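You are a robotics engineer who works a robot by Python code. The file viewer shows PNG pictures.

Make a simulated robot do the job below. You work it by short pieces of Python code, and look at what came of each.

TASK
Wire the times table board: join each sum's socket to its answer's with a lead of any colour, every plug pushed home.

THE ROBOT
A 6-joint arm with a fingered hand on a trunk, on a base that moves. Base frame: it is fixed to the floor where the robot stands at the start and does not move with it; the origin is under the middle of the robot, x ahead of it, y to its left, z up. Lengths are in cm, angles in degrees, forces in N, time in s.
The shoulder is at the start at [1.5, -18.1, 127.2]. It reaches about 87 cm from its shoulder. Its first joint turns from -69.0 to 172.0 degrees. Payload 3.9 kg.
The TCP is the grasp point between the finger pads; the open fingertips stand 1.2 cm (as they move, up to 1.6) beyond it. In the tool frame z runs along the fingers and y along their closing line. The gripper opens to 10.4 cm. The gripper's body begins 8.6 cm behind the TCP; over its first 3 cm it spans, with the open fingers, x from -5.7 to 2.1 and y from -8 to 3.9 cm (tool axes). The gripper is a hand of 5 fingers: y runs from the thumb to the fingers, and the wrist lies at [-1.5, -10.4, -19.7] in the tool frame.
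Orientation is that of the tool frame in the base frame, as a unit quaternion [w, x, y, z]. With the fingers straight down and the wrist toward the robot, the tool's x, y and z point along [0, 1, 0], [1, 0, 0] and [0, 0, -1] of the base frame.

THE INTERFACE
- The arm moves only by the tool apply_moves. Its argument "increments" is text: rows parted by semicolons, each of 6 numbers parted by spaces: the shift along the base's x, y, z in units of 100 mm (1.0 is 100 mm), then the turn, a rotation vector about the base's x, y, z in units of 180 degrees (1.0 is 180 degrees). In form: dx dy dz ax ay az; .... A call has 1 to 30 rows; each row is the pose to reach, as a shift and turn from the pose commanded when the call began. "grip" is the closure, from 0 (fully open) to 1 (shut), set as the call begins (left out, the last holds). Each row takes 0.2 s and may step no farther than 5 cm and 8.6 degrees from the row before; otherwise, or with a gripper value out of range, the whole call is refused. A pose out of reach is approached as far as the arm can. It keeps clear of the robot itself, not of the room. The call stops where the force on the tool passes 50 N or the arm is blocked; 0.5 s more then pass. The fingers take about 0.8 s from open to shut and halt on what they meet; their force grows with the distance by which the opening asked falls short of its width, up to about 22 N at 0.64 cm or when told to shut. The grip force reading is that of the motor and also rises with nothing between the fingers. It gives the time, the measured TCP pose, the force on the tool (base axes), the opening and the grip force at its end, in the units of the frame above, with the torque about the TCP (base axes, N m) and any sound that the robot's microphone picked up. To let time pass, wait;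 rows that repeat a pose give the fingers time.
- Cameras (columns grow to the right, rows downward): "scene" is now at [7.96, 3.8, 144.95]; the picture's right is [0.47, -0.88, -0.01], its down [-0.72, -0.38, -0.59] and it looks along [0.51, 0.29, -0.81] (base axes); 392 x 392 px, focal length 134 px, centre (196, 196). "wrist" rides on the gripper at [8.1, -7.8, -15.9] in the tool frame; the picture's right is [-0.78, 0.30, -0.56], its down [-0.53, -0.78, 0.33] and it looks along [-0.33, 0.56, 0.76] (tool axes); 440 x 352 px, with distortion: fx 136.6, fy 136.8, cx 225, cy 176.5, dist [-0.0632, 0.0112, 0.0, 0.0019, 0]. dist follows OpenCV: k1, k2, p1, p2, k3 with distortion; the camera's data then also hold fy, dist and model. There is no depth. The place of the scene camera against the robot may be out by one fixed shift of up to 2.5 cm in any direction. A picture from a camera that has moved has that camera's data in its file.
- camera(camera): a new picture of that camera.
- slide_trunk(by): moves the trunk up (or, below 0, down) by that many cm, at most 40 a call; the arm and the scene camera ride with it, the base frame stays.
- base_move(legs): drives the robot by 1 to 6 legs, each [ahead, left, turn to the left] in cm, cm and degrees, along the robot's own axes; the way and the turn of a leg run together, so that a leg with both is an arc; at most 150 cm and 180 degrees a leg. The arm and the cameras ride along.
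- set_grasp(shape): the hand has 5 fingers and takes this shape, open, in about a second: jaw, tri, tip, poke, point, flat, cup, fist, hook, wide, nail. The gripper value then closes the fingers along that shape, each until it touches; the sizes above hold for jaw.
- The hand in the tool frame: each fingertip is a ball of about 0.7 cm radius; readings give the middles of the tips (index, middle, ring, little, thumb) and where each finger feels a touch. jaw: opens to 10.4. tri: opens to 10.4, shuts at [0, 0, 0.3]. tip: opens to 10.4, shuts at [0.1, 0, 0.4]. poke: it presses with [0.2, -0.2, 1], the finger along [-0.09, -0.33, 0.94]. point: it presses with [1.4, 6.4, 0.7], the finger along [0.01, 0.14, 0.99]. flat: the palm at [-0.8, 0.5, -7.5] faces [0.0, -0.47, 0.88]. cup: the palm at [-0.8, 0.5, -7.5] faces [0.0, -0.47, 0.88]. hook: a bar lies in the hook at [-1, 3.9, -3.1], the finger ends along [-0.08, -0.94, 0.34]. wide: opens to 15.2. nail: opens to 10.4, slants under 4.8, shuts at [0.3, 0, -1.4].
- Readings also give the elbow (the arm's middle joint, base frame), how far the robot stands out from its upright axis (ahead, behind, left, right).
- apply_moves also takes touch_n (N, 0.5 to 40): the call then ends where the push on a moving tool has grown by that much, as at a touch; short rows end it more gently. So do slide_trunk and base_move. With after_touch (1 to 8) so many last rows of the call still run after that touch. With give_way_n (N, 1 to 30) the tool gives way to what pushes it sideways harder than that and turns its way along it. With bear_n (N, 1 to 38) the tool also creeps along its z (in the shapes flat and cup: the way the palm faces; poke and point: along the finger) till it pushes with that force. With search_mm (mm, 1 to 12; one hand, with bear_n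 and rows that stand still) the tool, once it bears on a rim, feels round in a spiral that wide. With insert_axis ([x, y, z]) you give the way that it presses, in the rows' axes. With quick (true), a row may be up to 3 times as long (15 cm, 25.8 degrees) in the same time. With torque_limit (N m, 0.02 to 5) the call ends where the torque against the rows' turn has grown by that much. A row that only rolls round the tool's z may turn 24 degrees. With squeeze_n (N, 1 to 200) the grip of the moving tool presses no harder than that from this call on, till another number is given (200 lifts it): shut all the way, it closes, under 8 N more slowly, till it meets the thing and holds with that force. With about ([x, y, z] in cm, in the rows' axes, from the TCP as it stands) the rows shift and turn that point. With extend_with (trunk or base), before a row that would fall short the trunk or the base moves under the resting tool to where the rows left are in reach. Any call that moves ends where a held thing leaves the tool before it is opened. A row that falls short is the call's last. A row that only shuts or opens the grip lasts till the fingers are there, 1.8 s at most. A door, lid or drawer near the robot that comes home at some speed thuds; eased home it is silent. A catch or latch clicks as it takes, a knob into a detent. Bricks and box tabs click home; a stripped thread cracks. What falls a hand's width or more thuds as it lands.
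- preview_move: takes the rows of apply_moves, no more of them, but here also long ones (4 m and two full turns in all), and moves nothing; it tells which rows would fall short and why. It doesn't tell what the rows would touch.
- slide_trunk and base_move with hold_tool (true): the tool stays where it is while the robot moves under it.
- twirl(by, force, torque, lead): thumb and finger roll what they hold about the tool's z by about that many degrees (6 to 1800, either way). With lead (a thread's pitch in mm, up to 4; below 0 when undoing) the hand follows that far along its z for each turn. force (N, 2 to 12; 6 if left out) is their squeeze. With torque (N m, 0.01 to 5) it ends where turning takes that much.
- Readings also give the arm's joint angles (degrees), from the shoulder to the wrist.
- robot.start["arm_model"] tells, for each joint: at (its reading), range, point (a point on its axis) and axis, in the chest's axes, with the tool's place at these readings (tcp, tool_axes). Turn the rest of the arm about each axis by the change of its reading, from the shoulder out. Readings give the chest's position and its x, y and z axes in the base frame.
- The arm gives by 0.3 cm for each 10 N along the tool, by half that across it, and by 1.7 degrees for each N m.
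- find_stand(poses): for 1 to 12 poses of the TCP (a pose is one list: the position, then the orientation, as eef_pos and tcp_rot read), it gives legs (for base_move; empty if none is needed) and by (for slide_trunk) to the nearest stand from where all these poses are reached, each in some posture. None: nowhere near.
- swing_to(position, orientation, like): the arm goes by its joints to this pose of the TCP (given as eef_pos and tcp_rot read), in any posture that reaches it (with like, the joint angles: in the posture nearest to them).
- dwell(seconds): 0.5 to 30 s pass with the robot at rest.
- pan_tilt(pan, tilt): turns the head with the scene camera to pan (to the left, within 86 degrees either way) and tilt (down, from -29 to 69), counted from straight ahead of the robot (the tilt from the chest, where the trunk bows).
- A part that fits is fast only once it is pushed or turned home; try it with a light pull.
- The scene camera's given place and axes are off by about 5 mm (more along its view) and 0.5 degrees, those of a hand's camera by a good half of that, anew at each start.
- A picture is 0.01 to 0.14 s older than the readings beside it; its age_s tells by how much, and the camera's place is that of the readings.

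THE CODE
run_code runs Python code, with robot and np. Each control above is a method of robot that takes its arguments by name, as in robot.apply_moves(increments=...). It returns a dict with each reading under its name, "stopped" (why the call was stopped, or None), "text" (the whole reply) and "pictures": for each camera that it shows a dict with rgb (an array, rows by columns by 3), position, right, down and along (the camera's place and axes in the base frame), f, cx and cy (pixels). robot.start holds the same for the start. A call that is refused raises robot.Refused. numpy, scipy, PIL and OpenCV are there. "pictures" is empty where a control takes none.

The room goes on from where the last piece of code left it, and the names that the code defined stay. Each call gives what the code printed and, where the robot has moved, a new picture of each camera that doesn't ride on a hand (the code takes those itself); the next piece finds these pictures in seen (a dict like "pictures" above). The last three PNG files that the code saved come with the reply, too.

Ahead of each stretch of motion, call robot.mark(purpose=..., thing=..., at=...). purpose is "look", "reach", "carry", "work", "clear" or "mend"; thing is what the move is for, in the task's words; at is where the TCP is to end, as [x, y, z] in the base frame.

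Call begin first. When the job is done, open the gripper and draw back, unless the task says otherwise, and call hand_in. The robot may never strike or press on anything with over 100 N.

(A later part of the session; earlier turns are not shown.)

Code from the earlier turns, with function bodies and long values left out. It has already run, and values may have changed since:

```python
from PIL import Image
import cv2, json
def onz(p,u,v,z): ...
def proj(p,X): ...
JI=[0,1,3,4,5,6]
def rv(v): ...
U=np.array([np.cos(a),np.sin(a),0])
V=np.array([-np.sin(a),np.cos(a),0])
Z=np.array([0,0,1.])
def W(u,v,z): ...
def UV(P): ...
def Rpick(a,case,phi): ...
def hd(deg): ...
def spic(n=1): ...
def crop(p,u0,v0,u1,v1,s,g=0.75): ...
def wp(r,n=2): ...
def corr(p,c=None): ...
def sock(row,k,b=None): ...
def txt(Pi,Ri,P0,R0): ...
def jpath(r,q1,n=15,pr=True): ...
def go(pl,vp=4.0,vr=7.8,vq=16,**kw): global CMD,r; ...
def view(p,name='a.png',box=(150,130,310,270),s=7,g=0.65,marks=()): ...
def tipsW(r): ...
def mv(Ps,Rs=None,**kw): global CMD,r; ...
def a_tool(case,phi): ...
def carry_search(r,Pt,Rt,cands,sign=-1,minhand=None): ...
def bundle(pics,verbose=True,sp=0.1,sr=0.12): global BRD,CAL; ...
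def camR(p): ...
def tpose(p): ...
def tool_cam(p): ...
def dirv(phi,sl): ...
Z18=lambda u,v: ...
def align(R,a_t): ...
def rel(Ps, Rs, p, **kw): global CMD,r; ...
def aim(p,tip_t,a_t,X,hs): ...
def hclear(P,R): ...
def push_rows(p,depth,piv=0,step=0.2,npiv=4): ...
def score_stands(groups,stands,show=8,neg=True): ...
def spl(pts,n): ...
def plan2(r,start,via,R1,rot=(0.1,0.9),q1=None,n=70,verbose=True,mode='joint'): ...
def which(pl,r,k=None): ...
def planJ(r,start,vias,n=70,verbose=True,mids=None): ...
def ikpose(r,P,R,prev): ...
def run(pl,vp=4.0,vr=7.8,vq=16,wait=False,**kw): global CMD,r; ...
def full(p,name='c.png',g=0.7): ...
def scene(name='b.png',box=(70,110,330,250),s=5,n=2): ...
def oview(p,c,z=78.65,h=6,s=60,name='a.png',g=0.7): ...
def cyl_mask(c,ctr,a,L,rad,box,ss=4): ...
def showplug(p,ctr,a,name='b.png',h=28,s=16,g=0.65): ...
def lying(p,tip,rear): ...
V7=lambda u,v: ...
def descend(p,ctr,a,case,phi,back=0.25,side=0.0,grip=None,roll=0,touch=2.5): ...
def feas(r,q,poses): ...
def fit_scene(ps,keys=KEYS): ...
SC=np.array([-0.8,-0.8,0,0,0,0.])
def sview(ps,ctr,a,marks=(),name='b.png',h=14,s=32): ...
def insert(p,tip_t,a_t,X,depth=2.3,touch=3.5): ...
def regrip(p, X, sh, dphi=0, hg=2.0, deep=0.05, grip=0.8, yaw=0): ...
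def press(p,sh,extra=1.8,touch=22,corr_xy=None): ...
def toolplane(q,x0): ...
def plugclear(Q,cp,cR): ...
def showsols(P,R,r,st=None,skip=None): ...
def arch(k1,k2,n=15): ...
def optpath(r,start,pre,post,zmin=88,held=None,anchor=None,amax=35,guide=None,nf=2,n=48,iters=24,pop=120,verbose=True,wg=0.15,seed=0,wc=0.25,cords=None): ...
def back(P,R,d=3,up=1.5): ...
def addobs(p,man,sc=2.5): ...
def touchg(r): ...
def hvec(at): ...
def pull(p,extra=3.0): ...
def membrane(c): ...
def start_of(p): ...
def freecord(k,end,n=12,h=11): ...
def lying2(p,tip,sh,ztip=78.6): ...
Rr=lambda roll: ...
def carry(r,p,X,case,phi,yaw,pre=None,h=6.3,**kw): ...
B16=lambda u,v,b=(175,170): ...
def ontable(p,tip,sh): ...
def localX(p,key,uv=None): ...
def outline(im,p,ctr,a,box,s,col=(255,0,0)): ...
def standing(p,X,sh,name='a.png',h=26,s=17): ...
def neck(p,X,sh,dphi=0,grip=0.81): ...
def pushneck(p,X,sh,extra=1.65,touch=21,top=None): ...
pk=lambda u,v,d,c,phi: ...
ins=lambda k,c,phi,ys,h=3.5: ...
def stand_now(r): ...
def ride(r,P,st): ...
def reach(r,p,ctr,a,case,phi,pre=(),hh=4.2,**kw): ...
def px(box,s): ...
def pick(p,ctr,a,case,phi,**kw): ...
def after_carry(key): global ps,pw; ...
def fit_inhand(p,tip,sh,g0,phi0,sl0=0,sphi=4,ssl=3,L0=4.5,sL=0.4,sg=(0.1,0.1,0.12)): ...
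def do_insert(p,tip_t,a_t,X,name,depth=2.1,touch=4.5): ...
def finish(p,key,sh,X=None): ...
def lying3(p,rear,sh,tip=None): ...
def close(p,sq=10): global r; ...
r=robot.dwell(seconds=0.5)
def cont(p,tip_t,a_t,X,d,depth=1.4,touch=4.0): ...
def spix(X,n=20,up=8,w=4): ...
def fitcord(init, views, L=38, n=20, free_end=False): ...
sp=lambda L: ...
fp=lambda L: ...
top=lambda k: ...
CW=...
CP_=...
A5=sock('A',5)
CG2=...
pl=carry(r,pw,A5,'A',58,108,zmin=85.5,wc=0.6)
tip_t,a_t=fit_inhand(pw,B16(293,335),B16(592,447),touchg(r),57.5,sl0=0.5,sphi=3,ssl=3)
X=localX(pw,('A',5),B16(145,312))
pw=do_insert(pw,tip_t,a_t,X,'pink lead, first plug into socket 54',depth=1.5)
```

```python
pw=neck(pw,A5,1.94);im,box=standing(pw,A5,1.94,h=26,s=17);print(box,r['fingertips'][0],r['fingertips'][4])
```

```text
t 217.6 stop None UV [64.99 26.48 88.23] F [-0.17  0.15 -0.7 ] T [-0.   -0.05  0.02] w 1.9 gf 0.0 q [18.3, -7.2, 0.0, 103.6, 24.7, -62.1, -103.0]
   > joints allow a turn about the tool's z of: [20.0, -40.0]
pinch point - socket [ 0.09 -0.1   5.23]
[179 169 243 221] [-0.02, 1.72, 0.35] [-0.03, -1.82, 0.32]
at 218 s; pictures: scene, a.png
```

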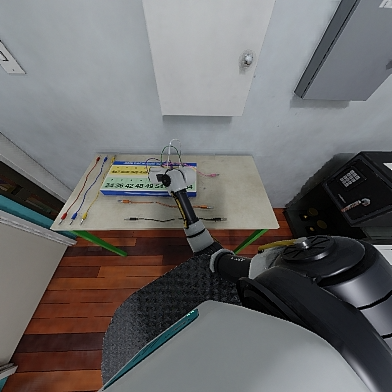

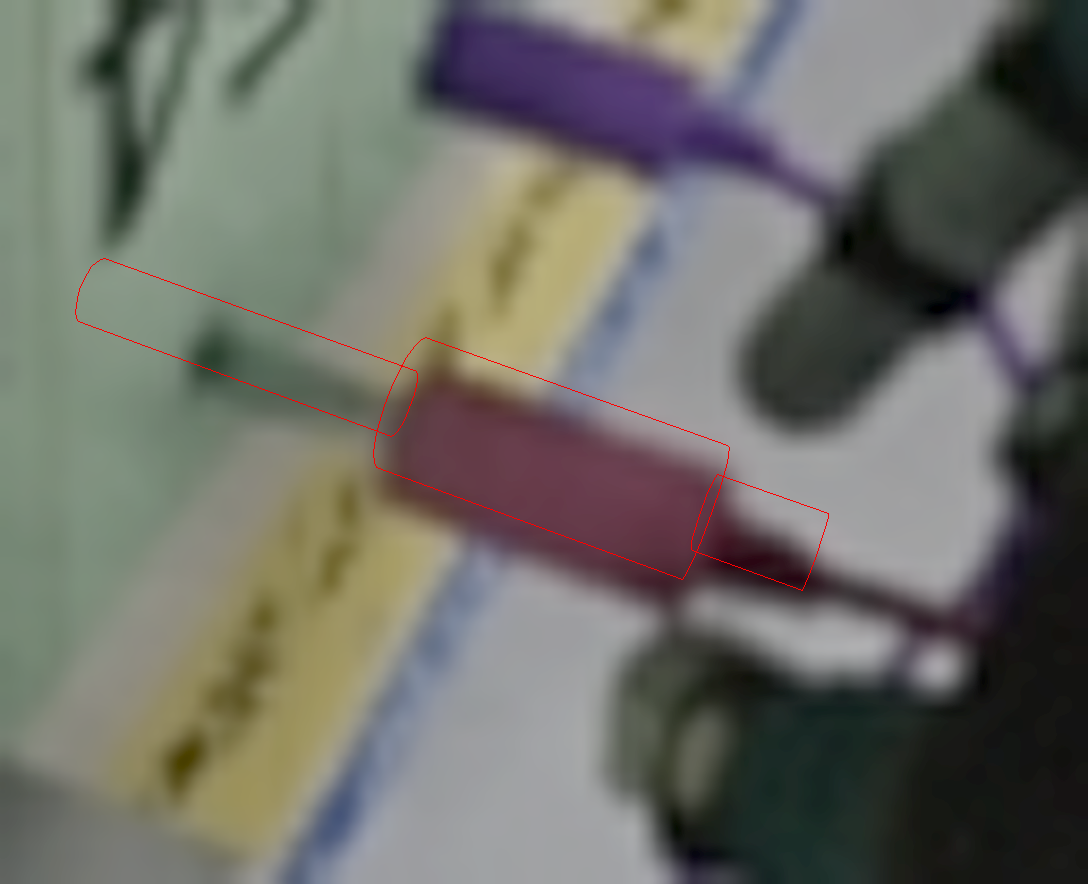

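```python
robot.mark(purpose='work',thing='pink lead, push first plug home in socket 54',at=(A5+Z*3.4).tolist())
pw=finish(pw,('A',5),1.94,X=A5+U*0.15-V*0.12);ps=scene(box=(130,125,250,225),s=9,n=4)
```

```text
t 221.6 stop None UV [65.06 26.45 85.98] F [-0.02  0.32 15.8 ] T [ 0.08 -0.02 -0.02] w 0.4 gf 9.8 q [17.2, -6.7, 0.0, 100.3, 26.4, -57.5, -105.6]
   > touch: [[0.28, 0.52, 0.35], -, -, -, [-0.18, -0.55, 0.31]]
   > joints allow a turn about the tool's z of: [10.0, -40.0]
   > heard: snap
pinch point - socket [0.15 0.21 2.9 ]
t 222.7 stop None UV [65.   26.54 86.6 ] F [2.46 0.69 0.  ] T [0.05 0.03 0.  ] w 0.31 gf 7.8 q [17.6, -7.0, 0.0, 101.6, 25.4, -59.8, -104.4]
   > touch: [[0.34, 0.23, 0.4], -, -, -, [0.19, -0.51, 0.21]]
   > joints allow a turn about the tool's z of: [10.0, -40.0]
TCP [65.04 26.47 86.63]
HOME ('A', 5)
at 223 s; pictures: scene, a.png, b.png
```

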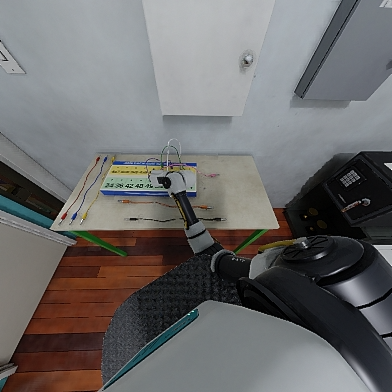

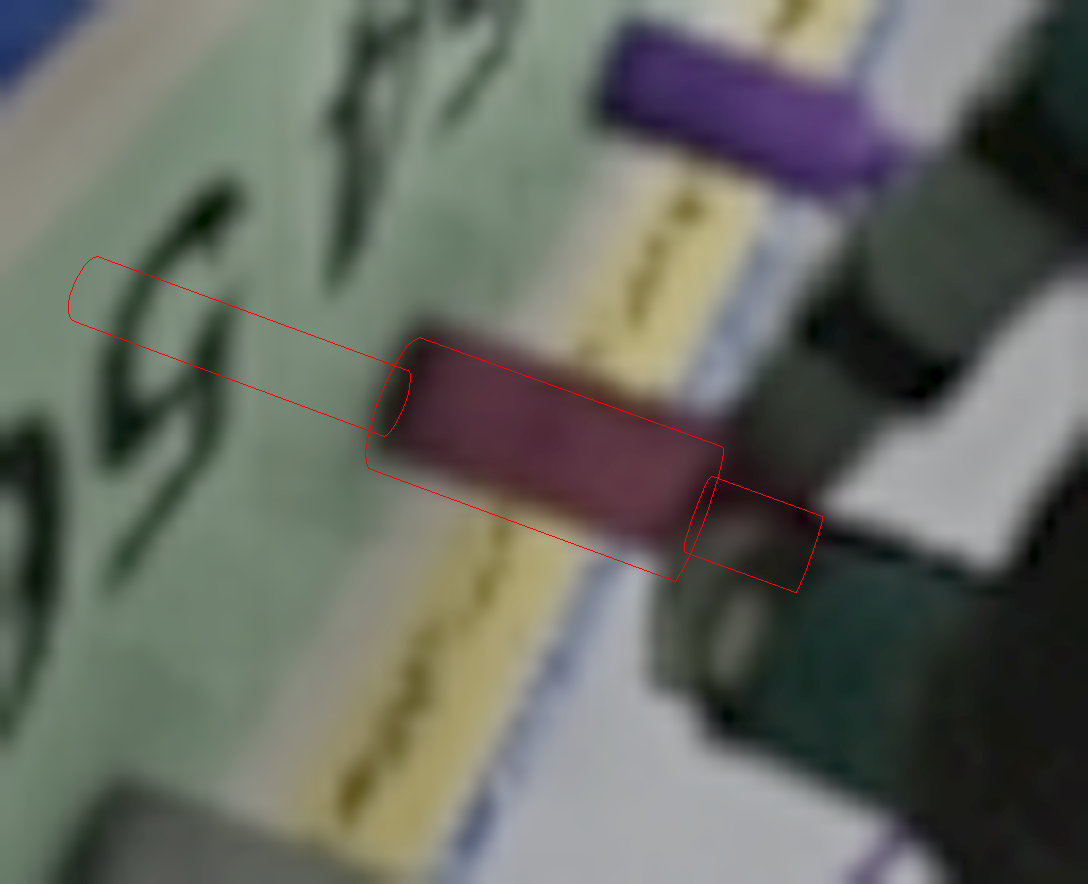

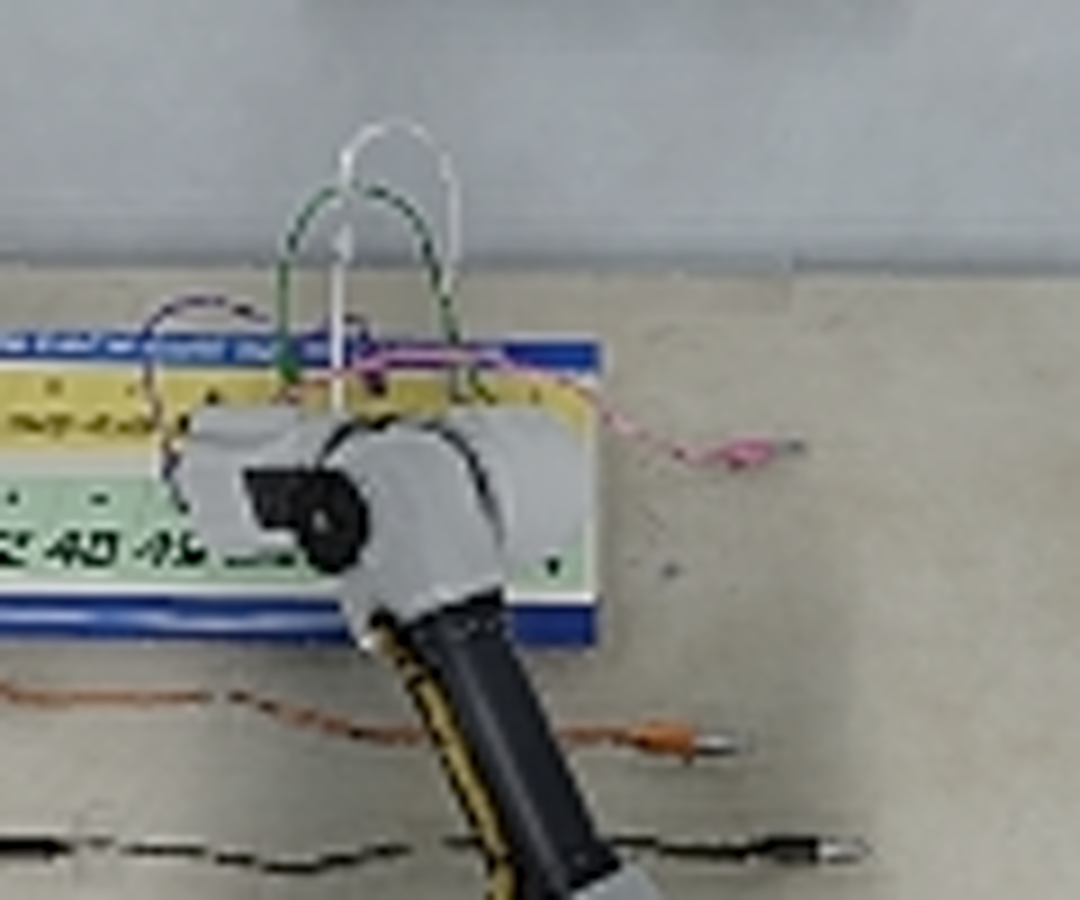

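```python
sp2=px((130,125,250,225),9);cs=corr(ps,SC)
Ar=onz(cs,*sp2(722,458),78.62);At=onz(cs,*sp2(805,445),78.6);Ash=onz(cs,*sp2(772,451),78.62);print(UV(Ar),UV(Ash),UV(At))
a=(At-Ar)*[1,1,0];a/=np.linalg.norm(a);ctr=(Ar+Ash)/2;print(UV(ctr),np.degrees(np.arctan2(a@V,a@U)))
CK=np.array([(65.3,26.2,87),(65.3,26,90),(65.6,24,93),(66.3,20,94),(67.5,16,93.5),(69,12,91.5),(70.5,8,88),(71.5,5,84),(72,2,80),(72.5,-0.5,78.7)],float)
c=cs;im=crop(ps,130,125,250,225,9,0.85).copy()
for X_ in CK:
    u,v=proj(c,W(*X_))[0];cv2.drawMarker(im,(int((u-130+.5)*9),int((v-125+.5)*9)),(255,0,0),cv2.MARKER_CROSS,9,1)
Image.fromarray(im).save('b.png');full(pw)
for phi in (56,60,64): print(phi);showsols(ctr+Z*0.6,Rpick(a,'B',phi),r);d,_=hclear(ctr+Z*0.62-a*0.5,Rpick(a,'B',phi));print(np.round(d,1))
```

```text
[72.98 -2.02 78.62] [73.64 -5.51 78.62] [74.23 -7.85 78.6 ]
[73.31 -3.76 78.62] -77.91845528861097
56
    [ 24  11  74 -29 -66   9] marg 34 det -28.1 hand 1.6 arm 3.3 plug 0.3 ('A', 8) part 13
[1.7 4.2 2.8 4.6 2.7 4.  5.6 7.5 8.8 4.4 5.5 6.7 7.  2.7]
60
    [ 24  12  76 -24 -67   9] marg 35 det -27.7 hand 1.8 arm 4.4 plug 1.0 ('A', 8) part 13
[1.8 4.5 2.9 4.9 2.7 3.9 5.4 7.5 9.5 5.1 6.3 7.6 7.  3.8]
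64
    [ 23  14  78 -18 -67   9] marg 37 det -27.2 hand 1.9 arm 5.4 plug 1.9 ('A', 8) part 13
[ 1.9  4.7  3.   5.1  2.7  3.8  5.3  7.5 10.1  5.8  7.   8.4  7.   4.9]
at 223 s; pictures: b.png, c.png
```

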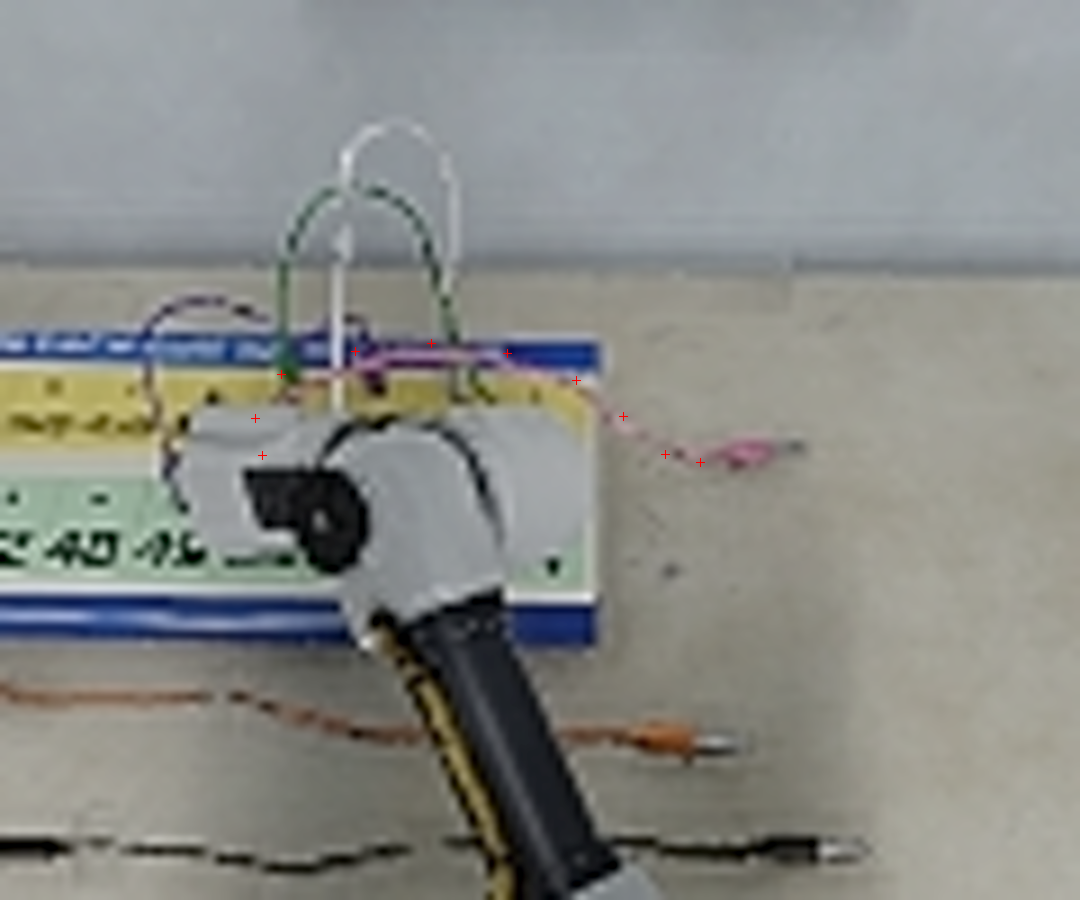

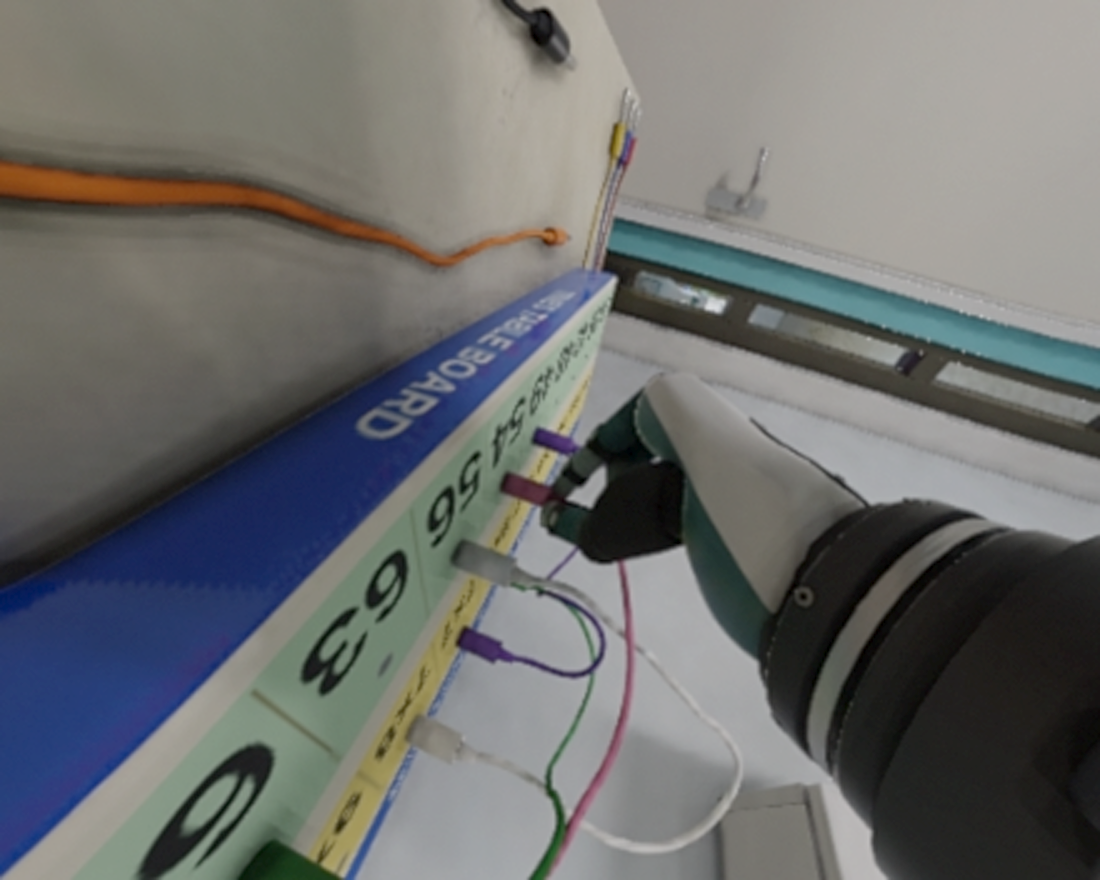

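```python
CORDS=[CG2,CP_,membrane(CW),CK]
P,R=tpose(pw)
pl=reach(r,pw,ctr,a,'B',66,pre=[back(P,R,4,0.8)],wc=0.8,zmin=86)
```

```text
ok True cost 24.2 marg 14 det -26.8..-14.9 hand 3.1 arm 9.2 rows 17 end [ 25.  16.  84. -14. -74.   7.]
    hand board 3.1 step 4 part 0
    (65 26 86.6) (62 26 86.7) (61 24 88.9) (61 22 91.1) (61 19 92.8) (61 17 93.7) (63 14 93.7) (65 10 93.3) (67 6 92.8) (69 4 91.6) (71 1 89.4) (72 -2 87.0) (73 -4 84.9)
    plugs [ 0.3  2.1  2.3  4.4  5.9  6.1  5.2  5.2  6.9  9.3 10.3  7.6] 
    cords [0.8 2.6 2.4 3.7 4.2 3.5 2.5 2.3 3.5 4.6 6.5 6.1]
   [ 23.  14.  79. -16. -68.   9.] e 0.00 marg 37 det -27.1 hand 1.9 arm 5.9
would fall short: row 2, 3, 4, 5, 6, 7, 8, 9, 10, 11, 12, 13, 14, 15, 16, 17 (row 2: the arm would meet the robot's body; short by 1.6 cm and 1.0 degrees; another posture of the arm reaches the last pose; with extend_with the robot looks for a place from which the rows are in reach)
at 223 s; pictures: scene
```

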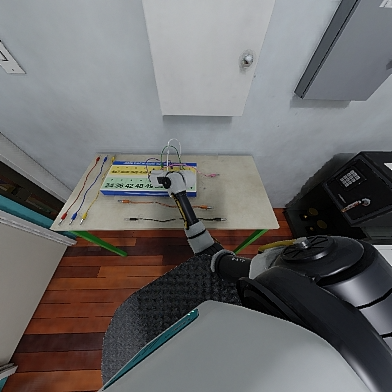

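```python
def reach_try(r,p,ctr,a,case,phi,pres,**kw):
    for pre in pres:
        pl=reach(r,p,ctr,a,case,phi,pre=pre,**kw)
        print('J2 min',pl['Q'][:,1].min())
        if pl['ok']: return pl
    return pl
Rz=lambda d:rv([0,0,np.radians(d)])
pl=reach_try(r,pw,ctr,a,'B',66,[[(back(P,R,3,1.0)[0],Rz(7)@R)],[(back(P,R,2.5,1.0)[0],Rz(10)@R)]],wc=0.8,zmin=86)
print(np.round(pl['Q'][::6][:,JI]))
```

```text
ok True cost 25.1 marg 17 det -26.8..-15.0 hand 3.2 arm 9.2 rows 18 end [ 25.  16.  84. -14. -74.   7.]
    hand board 3.2 step 0 part 0
    (65 26 86.6) (63 26 87.2) (62 25 89.6) (61 23 91.8) (61 20 93.4) (61 18 94.0) (62 15 93.8) (64 12 93.5) (66 8 93.3) (68 5 92.4) (70 2 90.0) (73 -2 87.2) (73 -4 84.8)
    plugs [ 0.3  1.4  2.7  4.8  6.4  6.5  5.4  5.1  6.1  8.3 10.4  7.6] 
    cords [0.8 1.9 2.4 3.5 4.5 3.5 2.6 2.2 3.4 4.1 6.2 6.1]
   [ 23.  14.  79. -16. -68.   9.] e 0.00 marg 37 det -27.1 hand 1.9 arm 5.9
every row is in reach
J2 min -6.304406560078086
[[  18.   -6.  102.   26.  -60. -104.]
 [  15.   -4.  107.   33.  -64. -107.]
 [  15.   -3.  111.   33.  -69. -106.]
 [  15.   -4.  116.   29.  -74. -100.]
 [  15.   -4.  120.   24.  -78.  -92.]
 [  16.   -4.  122.   18.  -81.  -82.]
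 [  16.   -4.  123.   13.  -82.  -74.]
 [  17.   -2.  122.    9.  -82.  -66.]
 [  17.    1.  120.    5.  -82.  -57.]
 [  18.    4.  118.    1.  -82.  -48.]
 [  19.    7.  115.   -3.  -81.  -38.]
 [  21.   10.  108.   -6.  -81.  -24.]
 [  24.   13.   99.  -10.  -80.  -10.]
 [  25.   16.   91.  -12.  -79.    2.]
 [  26.   16.   86.  -14.  -77.    6.]]
at 223 s; pictures: scene
```

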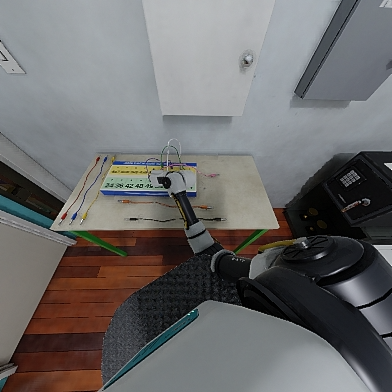

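```python
robot.mark(purpose='reach',thing='pink lead, far plug',at=pl['P'][-1].tolist())
run(pl,4.0,wait=True,grip=0.73)
pw=wp(r,5);full(pw);im,box=showplug(pw,ctr,a,name='a.png',h=28,s=16);print(box)
ps=scene(box=(130,125,250,225),s=9,n=4)
```

```text
t 227.6 stop None UV [73.23 -3.46 82.9 ] F [-0.14  0.24 -0.1 ] T [-0.03  0.01 -0.03] w 2.92 gf 0.0 q [24.5, 14.9, 0.0, 84.2, -15.4, -74.1, 7.2]
   > joints allow a turn about the tool's z of: [100.0, -100.0]
rows 19 err [-0.02  0.01  0.08] [-0.13 -0.18 -0.21]
[169 171 237 227]
at 228 s; pictures: scene, c.png, a.png, b.png
```

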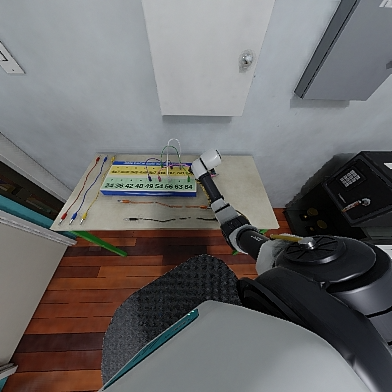

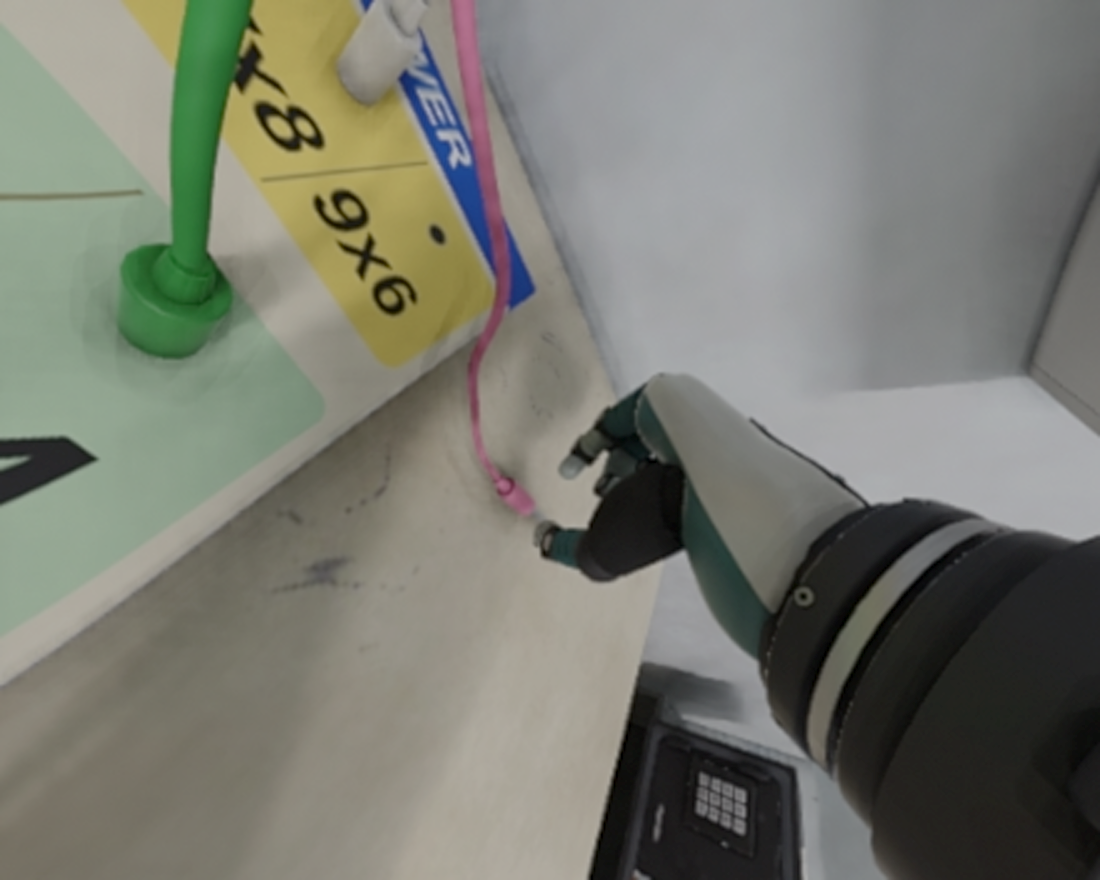

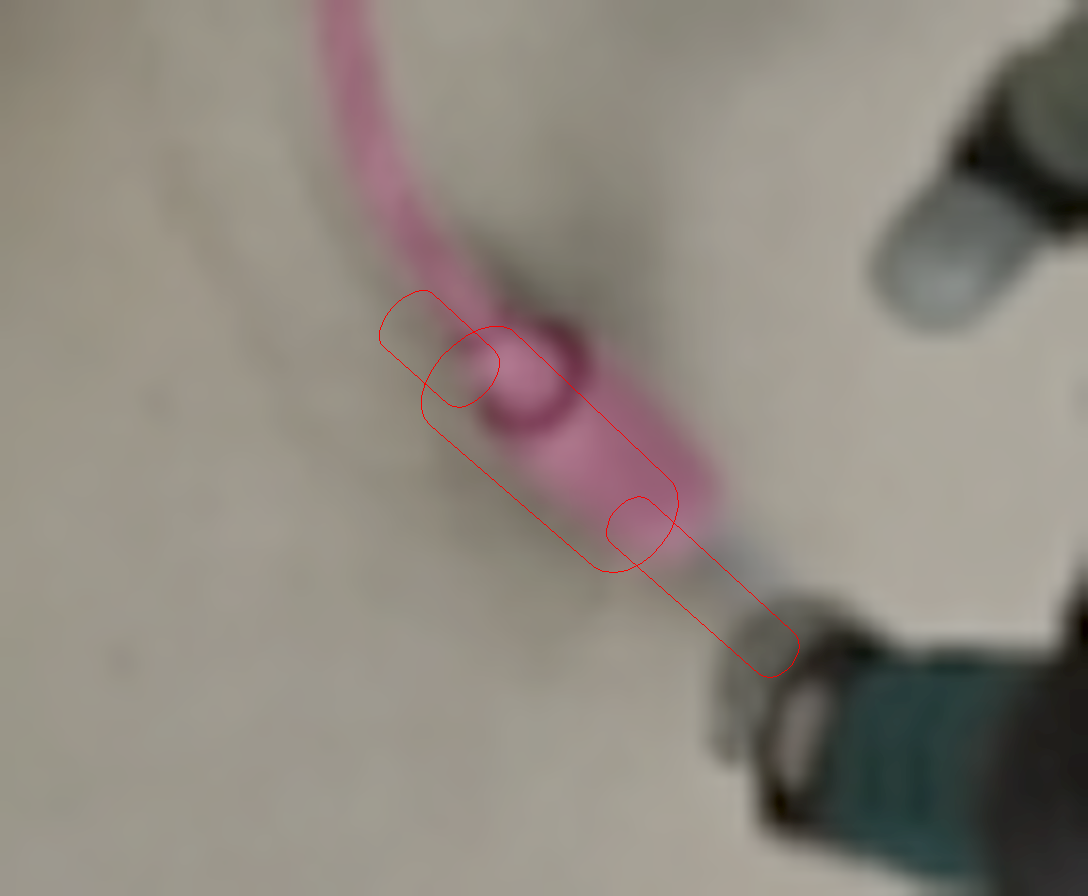

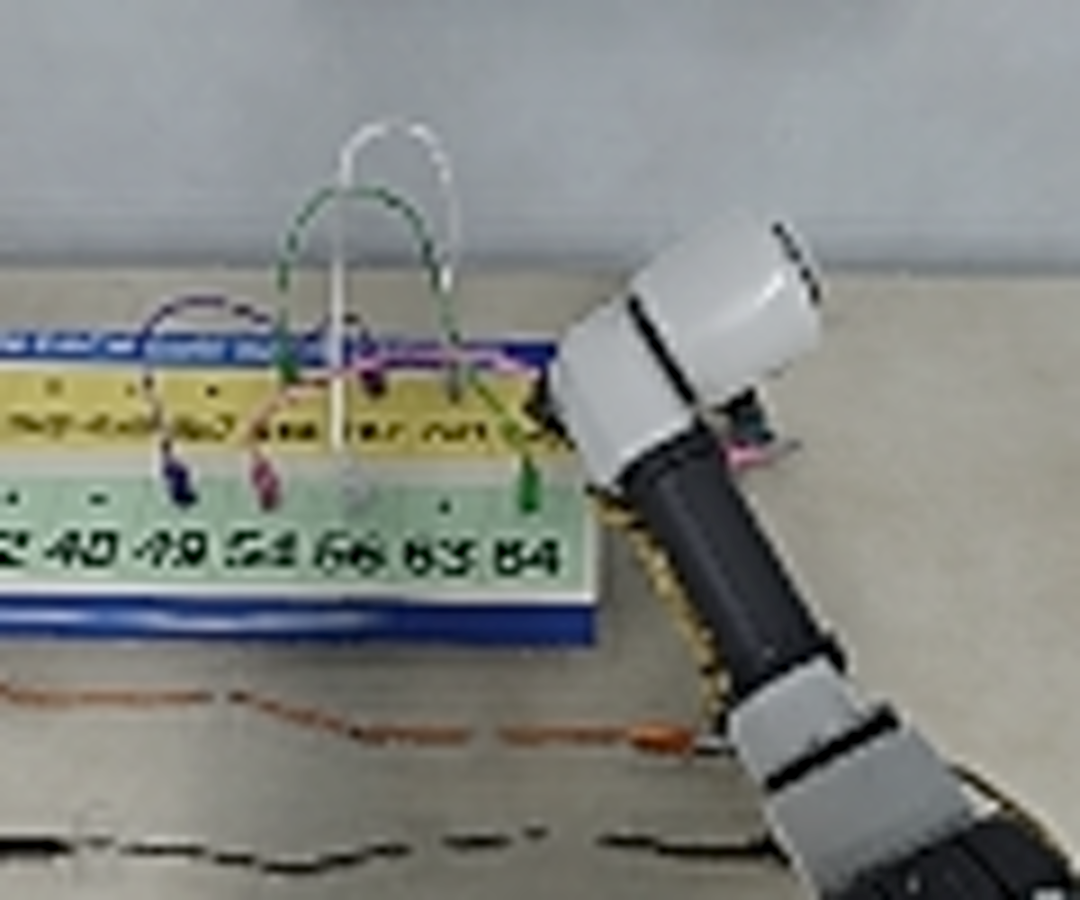

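```python
B=px(box,16);c=corr(pw)
for zr,zs in ((78.62,78.62),(78.9,78.62),(79.2,78.8),(79.5,79.0)):
    Ar=onz(c,*B(535,378),zr);As=onz(c,*B(672,512),zs);d=As-Ar;print(zr,UV(Ar),UV(As),'L %.2f dir %.1f'%(np.linalg.norm(d),np.degrees(np.arctan2(d@V,d@U))))
Ar=onz(c,*B(535,378),78.95);As=onz(c,*B(672,512),78.64);a3=(As-Ar)/np.linalg.norm(As-Ar);ctr=(Ar+As)/2
showplug(pw,ctr,a3,name='a.png',h=22,s=20,g=0.8);ps=spic(8);sview(ps,ctr,a3,h=8,s=45)
```

```text
78.62 [73.64 -3.04 78.62] [74.13 -5.58 78.62] L 2.58 dir -79.1
78.9 [73.44 -2.83 78.9 ] [74.13 -5.58 78.62] L 2.84 dir -75.8
79.2 [73.22 -2.61 79.2 ] [73.99 -5.41 78.8 ] L 2.94 dir -74.5
79.5 [73.   -2.39 79.5 ] [73.84 -5.23 79.  ] L 3.01 dir -73.5
at 228 s; pictures: a.png, b.png
```

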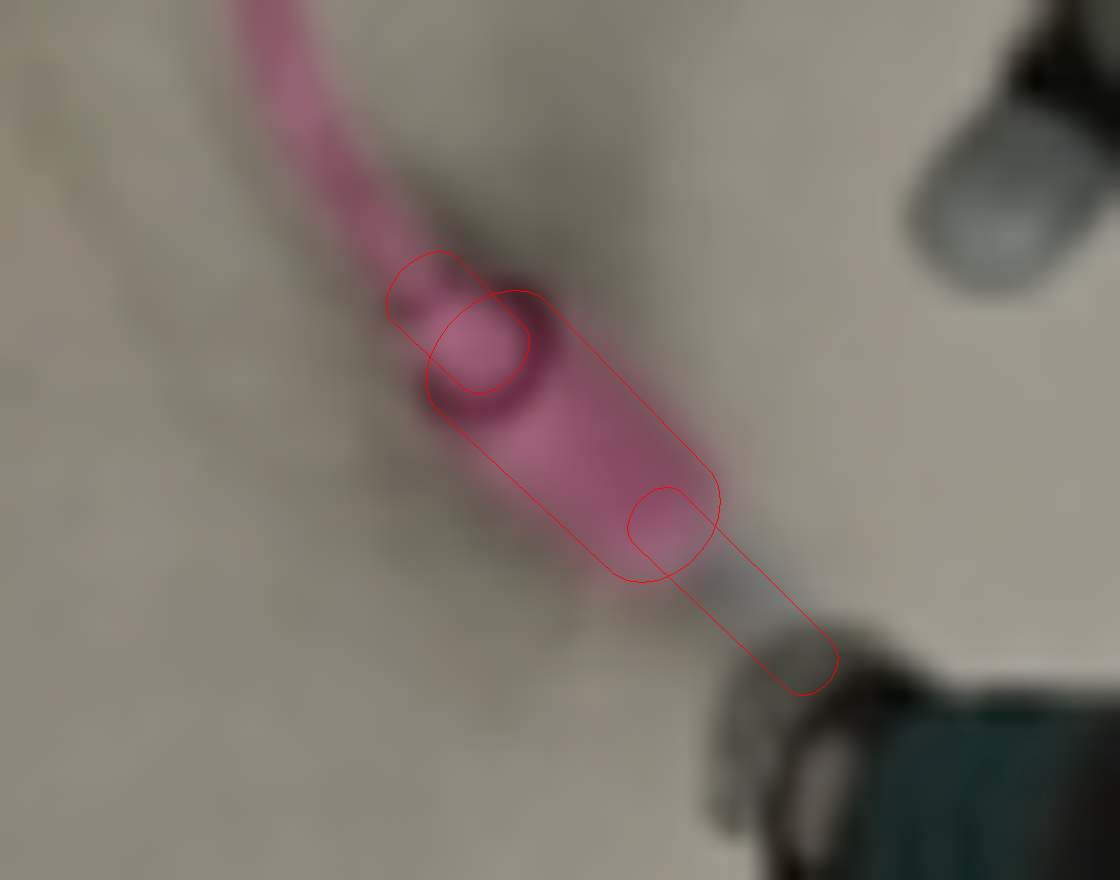

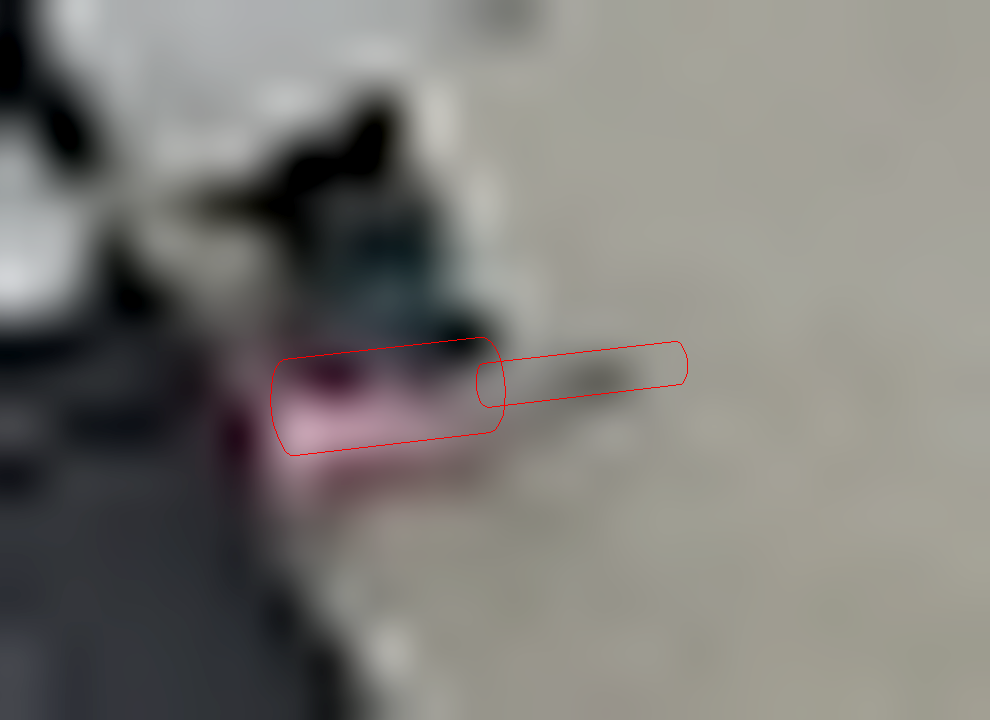

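```python
a=hd(-76);ctr=W(73.7,-4.1,78.65)
robot.mark(purpose='reach',thing='pink lead, far plug',at=(ctr+Z*0.65).tolist())
pw,ok=pick(pw,ctr,a,'B',66,back=0.15)
P,R=tpose(pw);at=dirv(-60,0);g=touchg(r);print(ok)
if ok:
    ct=g+at*0.15+hvec(at)*0.05;showplug(pw,P+R@ct,R@at,name='a.png',h=22,s=20,g=0.8)
```

```text
hand clearance 1.95 0 target [73.61 -3.76 79.27]
t 230.7 stop stopped in row 12: the force on the tool changed by as much as was asked; the commanded pose now lies on the row's line, as far along as the tool got UV [73.8  -3.56 79.27] F [1.78 0.46 0.8 ] T [ 0.02 -0.04  0.02] w 2.87 gf 0.1 q [23.3, 15.0, 0.0, 79.2, -14.2, -67.1, 7.2]
   > touch: [[0.26, 2.28, 1.24], -, -, -, -]
   > joints allow a turn about the tool's z of: [90.0, -90.0]
   > stopped in row 12: the force on the tool changed by as much as was asked; the commanded pose now lies on the row's line, as far along as the tool got
down at [73.77 -3.65 79.36] off [0.16 0.11 0.09]
t 231.4 stop None UV [73.8  -3.57 79.32] F [0.66 0.55 1.2 ] T [-0.03 -0.02 -0.01] w 1.19 gf 0.1 q [23.3, 15.0, 0.0, 79.2, -14.2, -67.1, 7.2]
   > mean force: [0.36, 0.42, 0.55]
   > touch: [[0.15, 1.27, 1.14], -, -, -, [0.12, -0.67, 0.43]]
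   > joints allow a turn about the tool's z of: [90.0, -90.0]
t 231.9 stop None UV [73.72 -3.57 79.32] F [ 0.76 -1.03  2.9 ] T [-0.01 -0.06 -0.01] w 0.79 gf 9.6 q [23.3, 14.9, 0.0, 79.3, -14.4, -67.1, 7.3]
   > mean force: [0.77, -0.2, 2.21]
   > touch: [[0.21, 0.77, 0.57], -, -, -, [0.08, -0.78, 0.28]]
[[0.12, 1.05, 0.43], [-0.79, -0.42, -4.9], [-2.52, -0.66, -5.76], [-3.54, -0.8, -6.45], [0.01, -1.35, 0.3]]
g [ 0.14 -0.01  0.42]
True
at 232 s; pictures: scene, a.png
```

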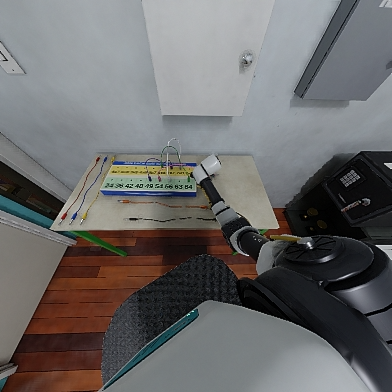

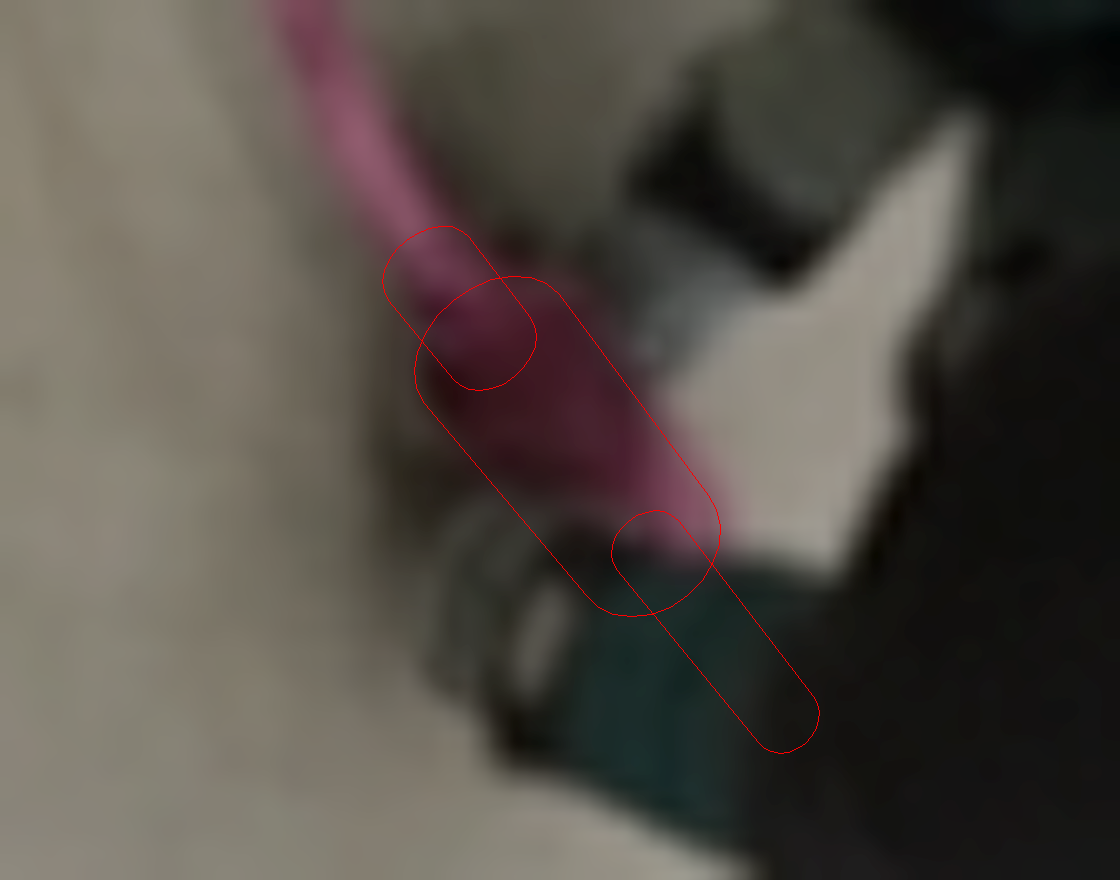

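```python
S8=sock('S',8);CORDS=[CG2,CP_,membrane(CW),CK[:5]]
P,R=tpose(pw)
pl=carry(r,pw,S8,'B',62,12,pre=[(P+Z*3,R)],zmin=84.5,wc=0.6)
```

```text
ok True cost 11.3 marg 38 det -26.8..-18.9 hand 2.1 arm 6.2 rows 14 end [ 27.  34.  76.  81. -52.  19.]
    hand table 2.1 step 0 part 0
    hand board 3.4 step 89 part 6
    (74 -4 79.4) (73 -4 81.5) (74 -3 83.5) (75 -2 85.2) (75 -0 86.7) (75 1 87.5) (75 3 88.4) (75 4 89.9) (75 5 91.2) (75 7 91.6) (75 9 91.8) (74 10 91.6) (74 10 90.6)
    plugs [ 2.7  4.7  7.  10.  11.8 11.3 10.4  9.7  8.5  7.   4.9  4. ] 
    cords [ 3.1  4.2  5.8  8.5 10.   9.9  9.3  7.4  5.4  3.4  2.   1.7]
   [ 28.  32.  70.  83. -51.  12.] e 0.01 marg 55 det -19.3 hand 0.3 arm 9.3
every row is in reach
at 232 s; pictures: scene
```

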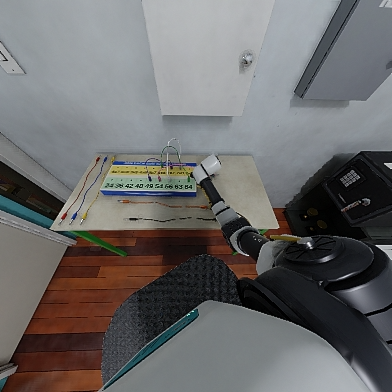

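```python
robot.mark(purpose='carry',thing='pink lead, second plug to socket 9x6',at=pl['P'][-1].tolist())
run(pl,3.0);pw=wp(r,6);P,R=tpose(pw);g=touchg(r);print(g,r['fingertips'][0],r['fingertips'][4])
at=dirv(-62,0);ct=g+at*0.15+hvec(at)*0.05;tip_t=ct+4.4*at
im,box=showplug(pw,P+R@ct,R@at,name='a.png',h=22,s=20,g=0.8);full(pw);print(box,'model tip - socket',UV(P+R@tip_t-S8))
ps=spic(8);fit_scene(ps);ps=spix(S8,up=12);sview(ps,P+R@ct,R@at,marks=[S8],h=11,s=40)
```

```text
t 235.8 stop None UV [74.67 10.24 89.19] F [ 0.01 -0.73 -0.8 ] T [-0.01 -0.02  0.  ] w 0.63 gf 3.7 q [26.8, 33.2, 0.0, 76.8, 79.6, -52.3, 19.9]
   > touch: [[0.05, 0.57, 0.44], -, -, -, [0.12, -0.79, 0.51]]
   > joints allow a turn about the tool's z of: [100.0, -40.0]
rows 15 err [ 0.23  0.05 -0.14] [ 0.17  0.05 -0.21]
[ 0.08 -0.11  0.47] [0.07, 1.12, 0.51] [-0.03, -1.4, 0.24]
[194 179 250 223] model tip - socket [0.01 0.13 1.4 ]
scene cal [-0.33 -0.66  1.04 -0.   -0.13 -0.01] 9 0.2853144453445679
hole 188.85 168.55 cols [185 186 187 188 189 190 191 192 193] rows from 157
157  121  121  126  108   46    2   48   78   71  |   11   11   14   18   15    6    0    0   -3
158  121  125  122  102   98   32   26  122   91  |   11   12   16   22   20   12    6    4    1
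159  120  125   74   80   77  108  141   94   99  |   11   13   19   25   23   15    8    3   -4
160  118  123  107   96   58  142   73   60   39  |   12   14   20   23   19   11    4   -3  -15
161  123  126  116   84   97  107   22  105   31  |    7   10   16   15    7    1   -3  -10  -22
162  116  136  119   92   97  112   63   14   24  |  -14   -8    2    4   -3  -10  -13  -19  -32
163   52   31   73   56  107  113  103   70   15  |  -46  -41  -23  -11  -17  -30  -39  -45  -52
164   89   40   33   89   48   35   37   41   45  |  -63  -62  -43  -26  -37  -60  -73  -80  -85
165   44   26   32  103   35   33   33   34   35  |  -50  -51  -36  -23  -38  -62  -75  -80  -82
166  128  117  122   83  126  114  105  102   97  |   -7   -6    3    9   -1  -17  -24  -28  -31
167  106  138  136   99  150  152  152  155  157  |   39   43   49   51   47   43   43   41   38
168   53  134  137  128   95  145  146  145  145  |   58   66   73   73   73   76   79   80   76
169   99  126  146  140   91  146  148  147  146  |   65   68   77   80   80   84   87   88   84
170  130   99  140  142  147  150  147  146  145  |   67   67   76   82   84   85   86   87   84
171  151  130  154  152  150  159  167  161  152  |   67   64   71   80   83   81   80   83   83
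at 236 s; pictures: scene, a.png, c.png, b.png
```

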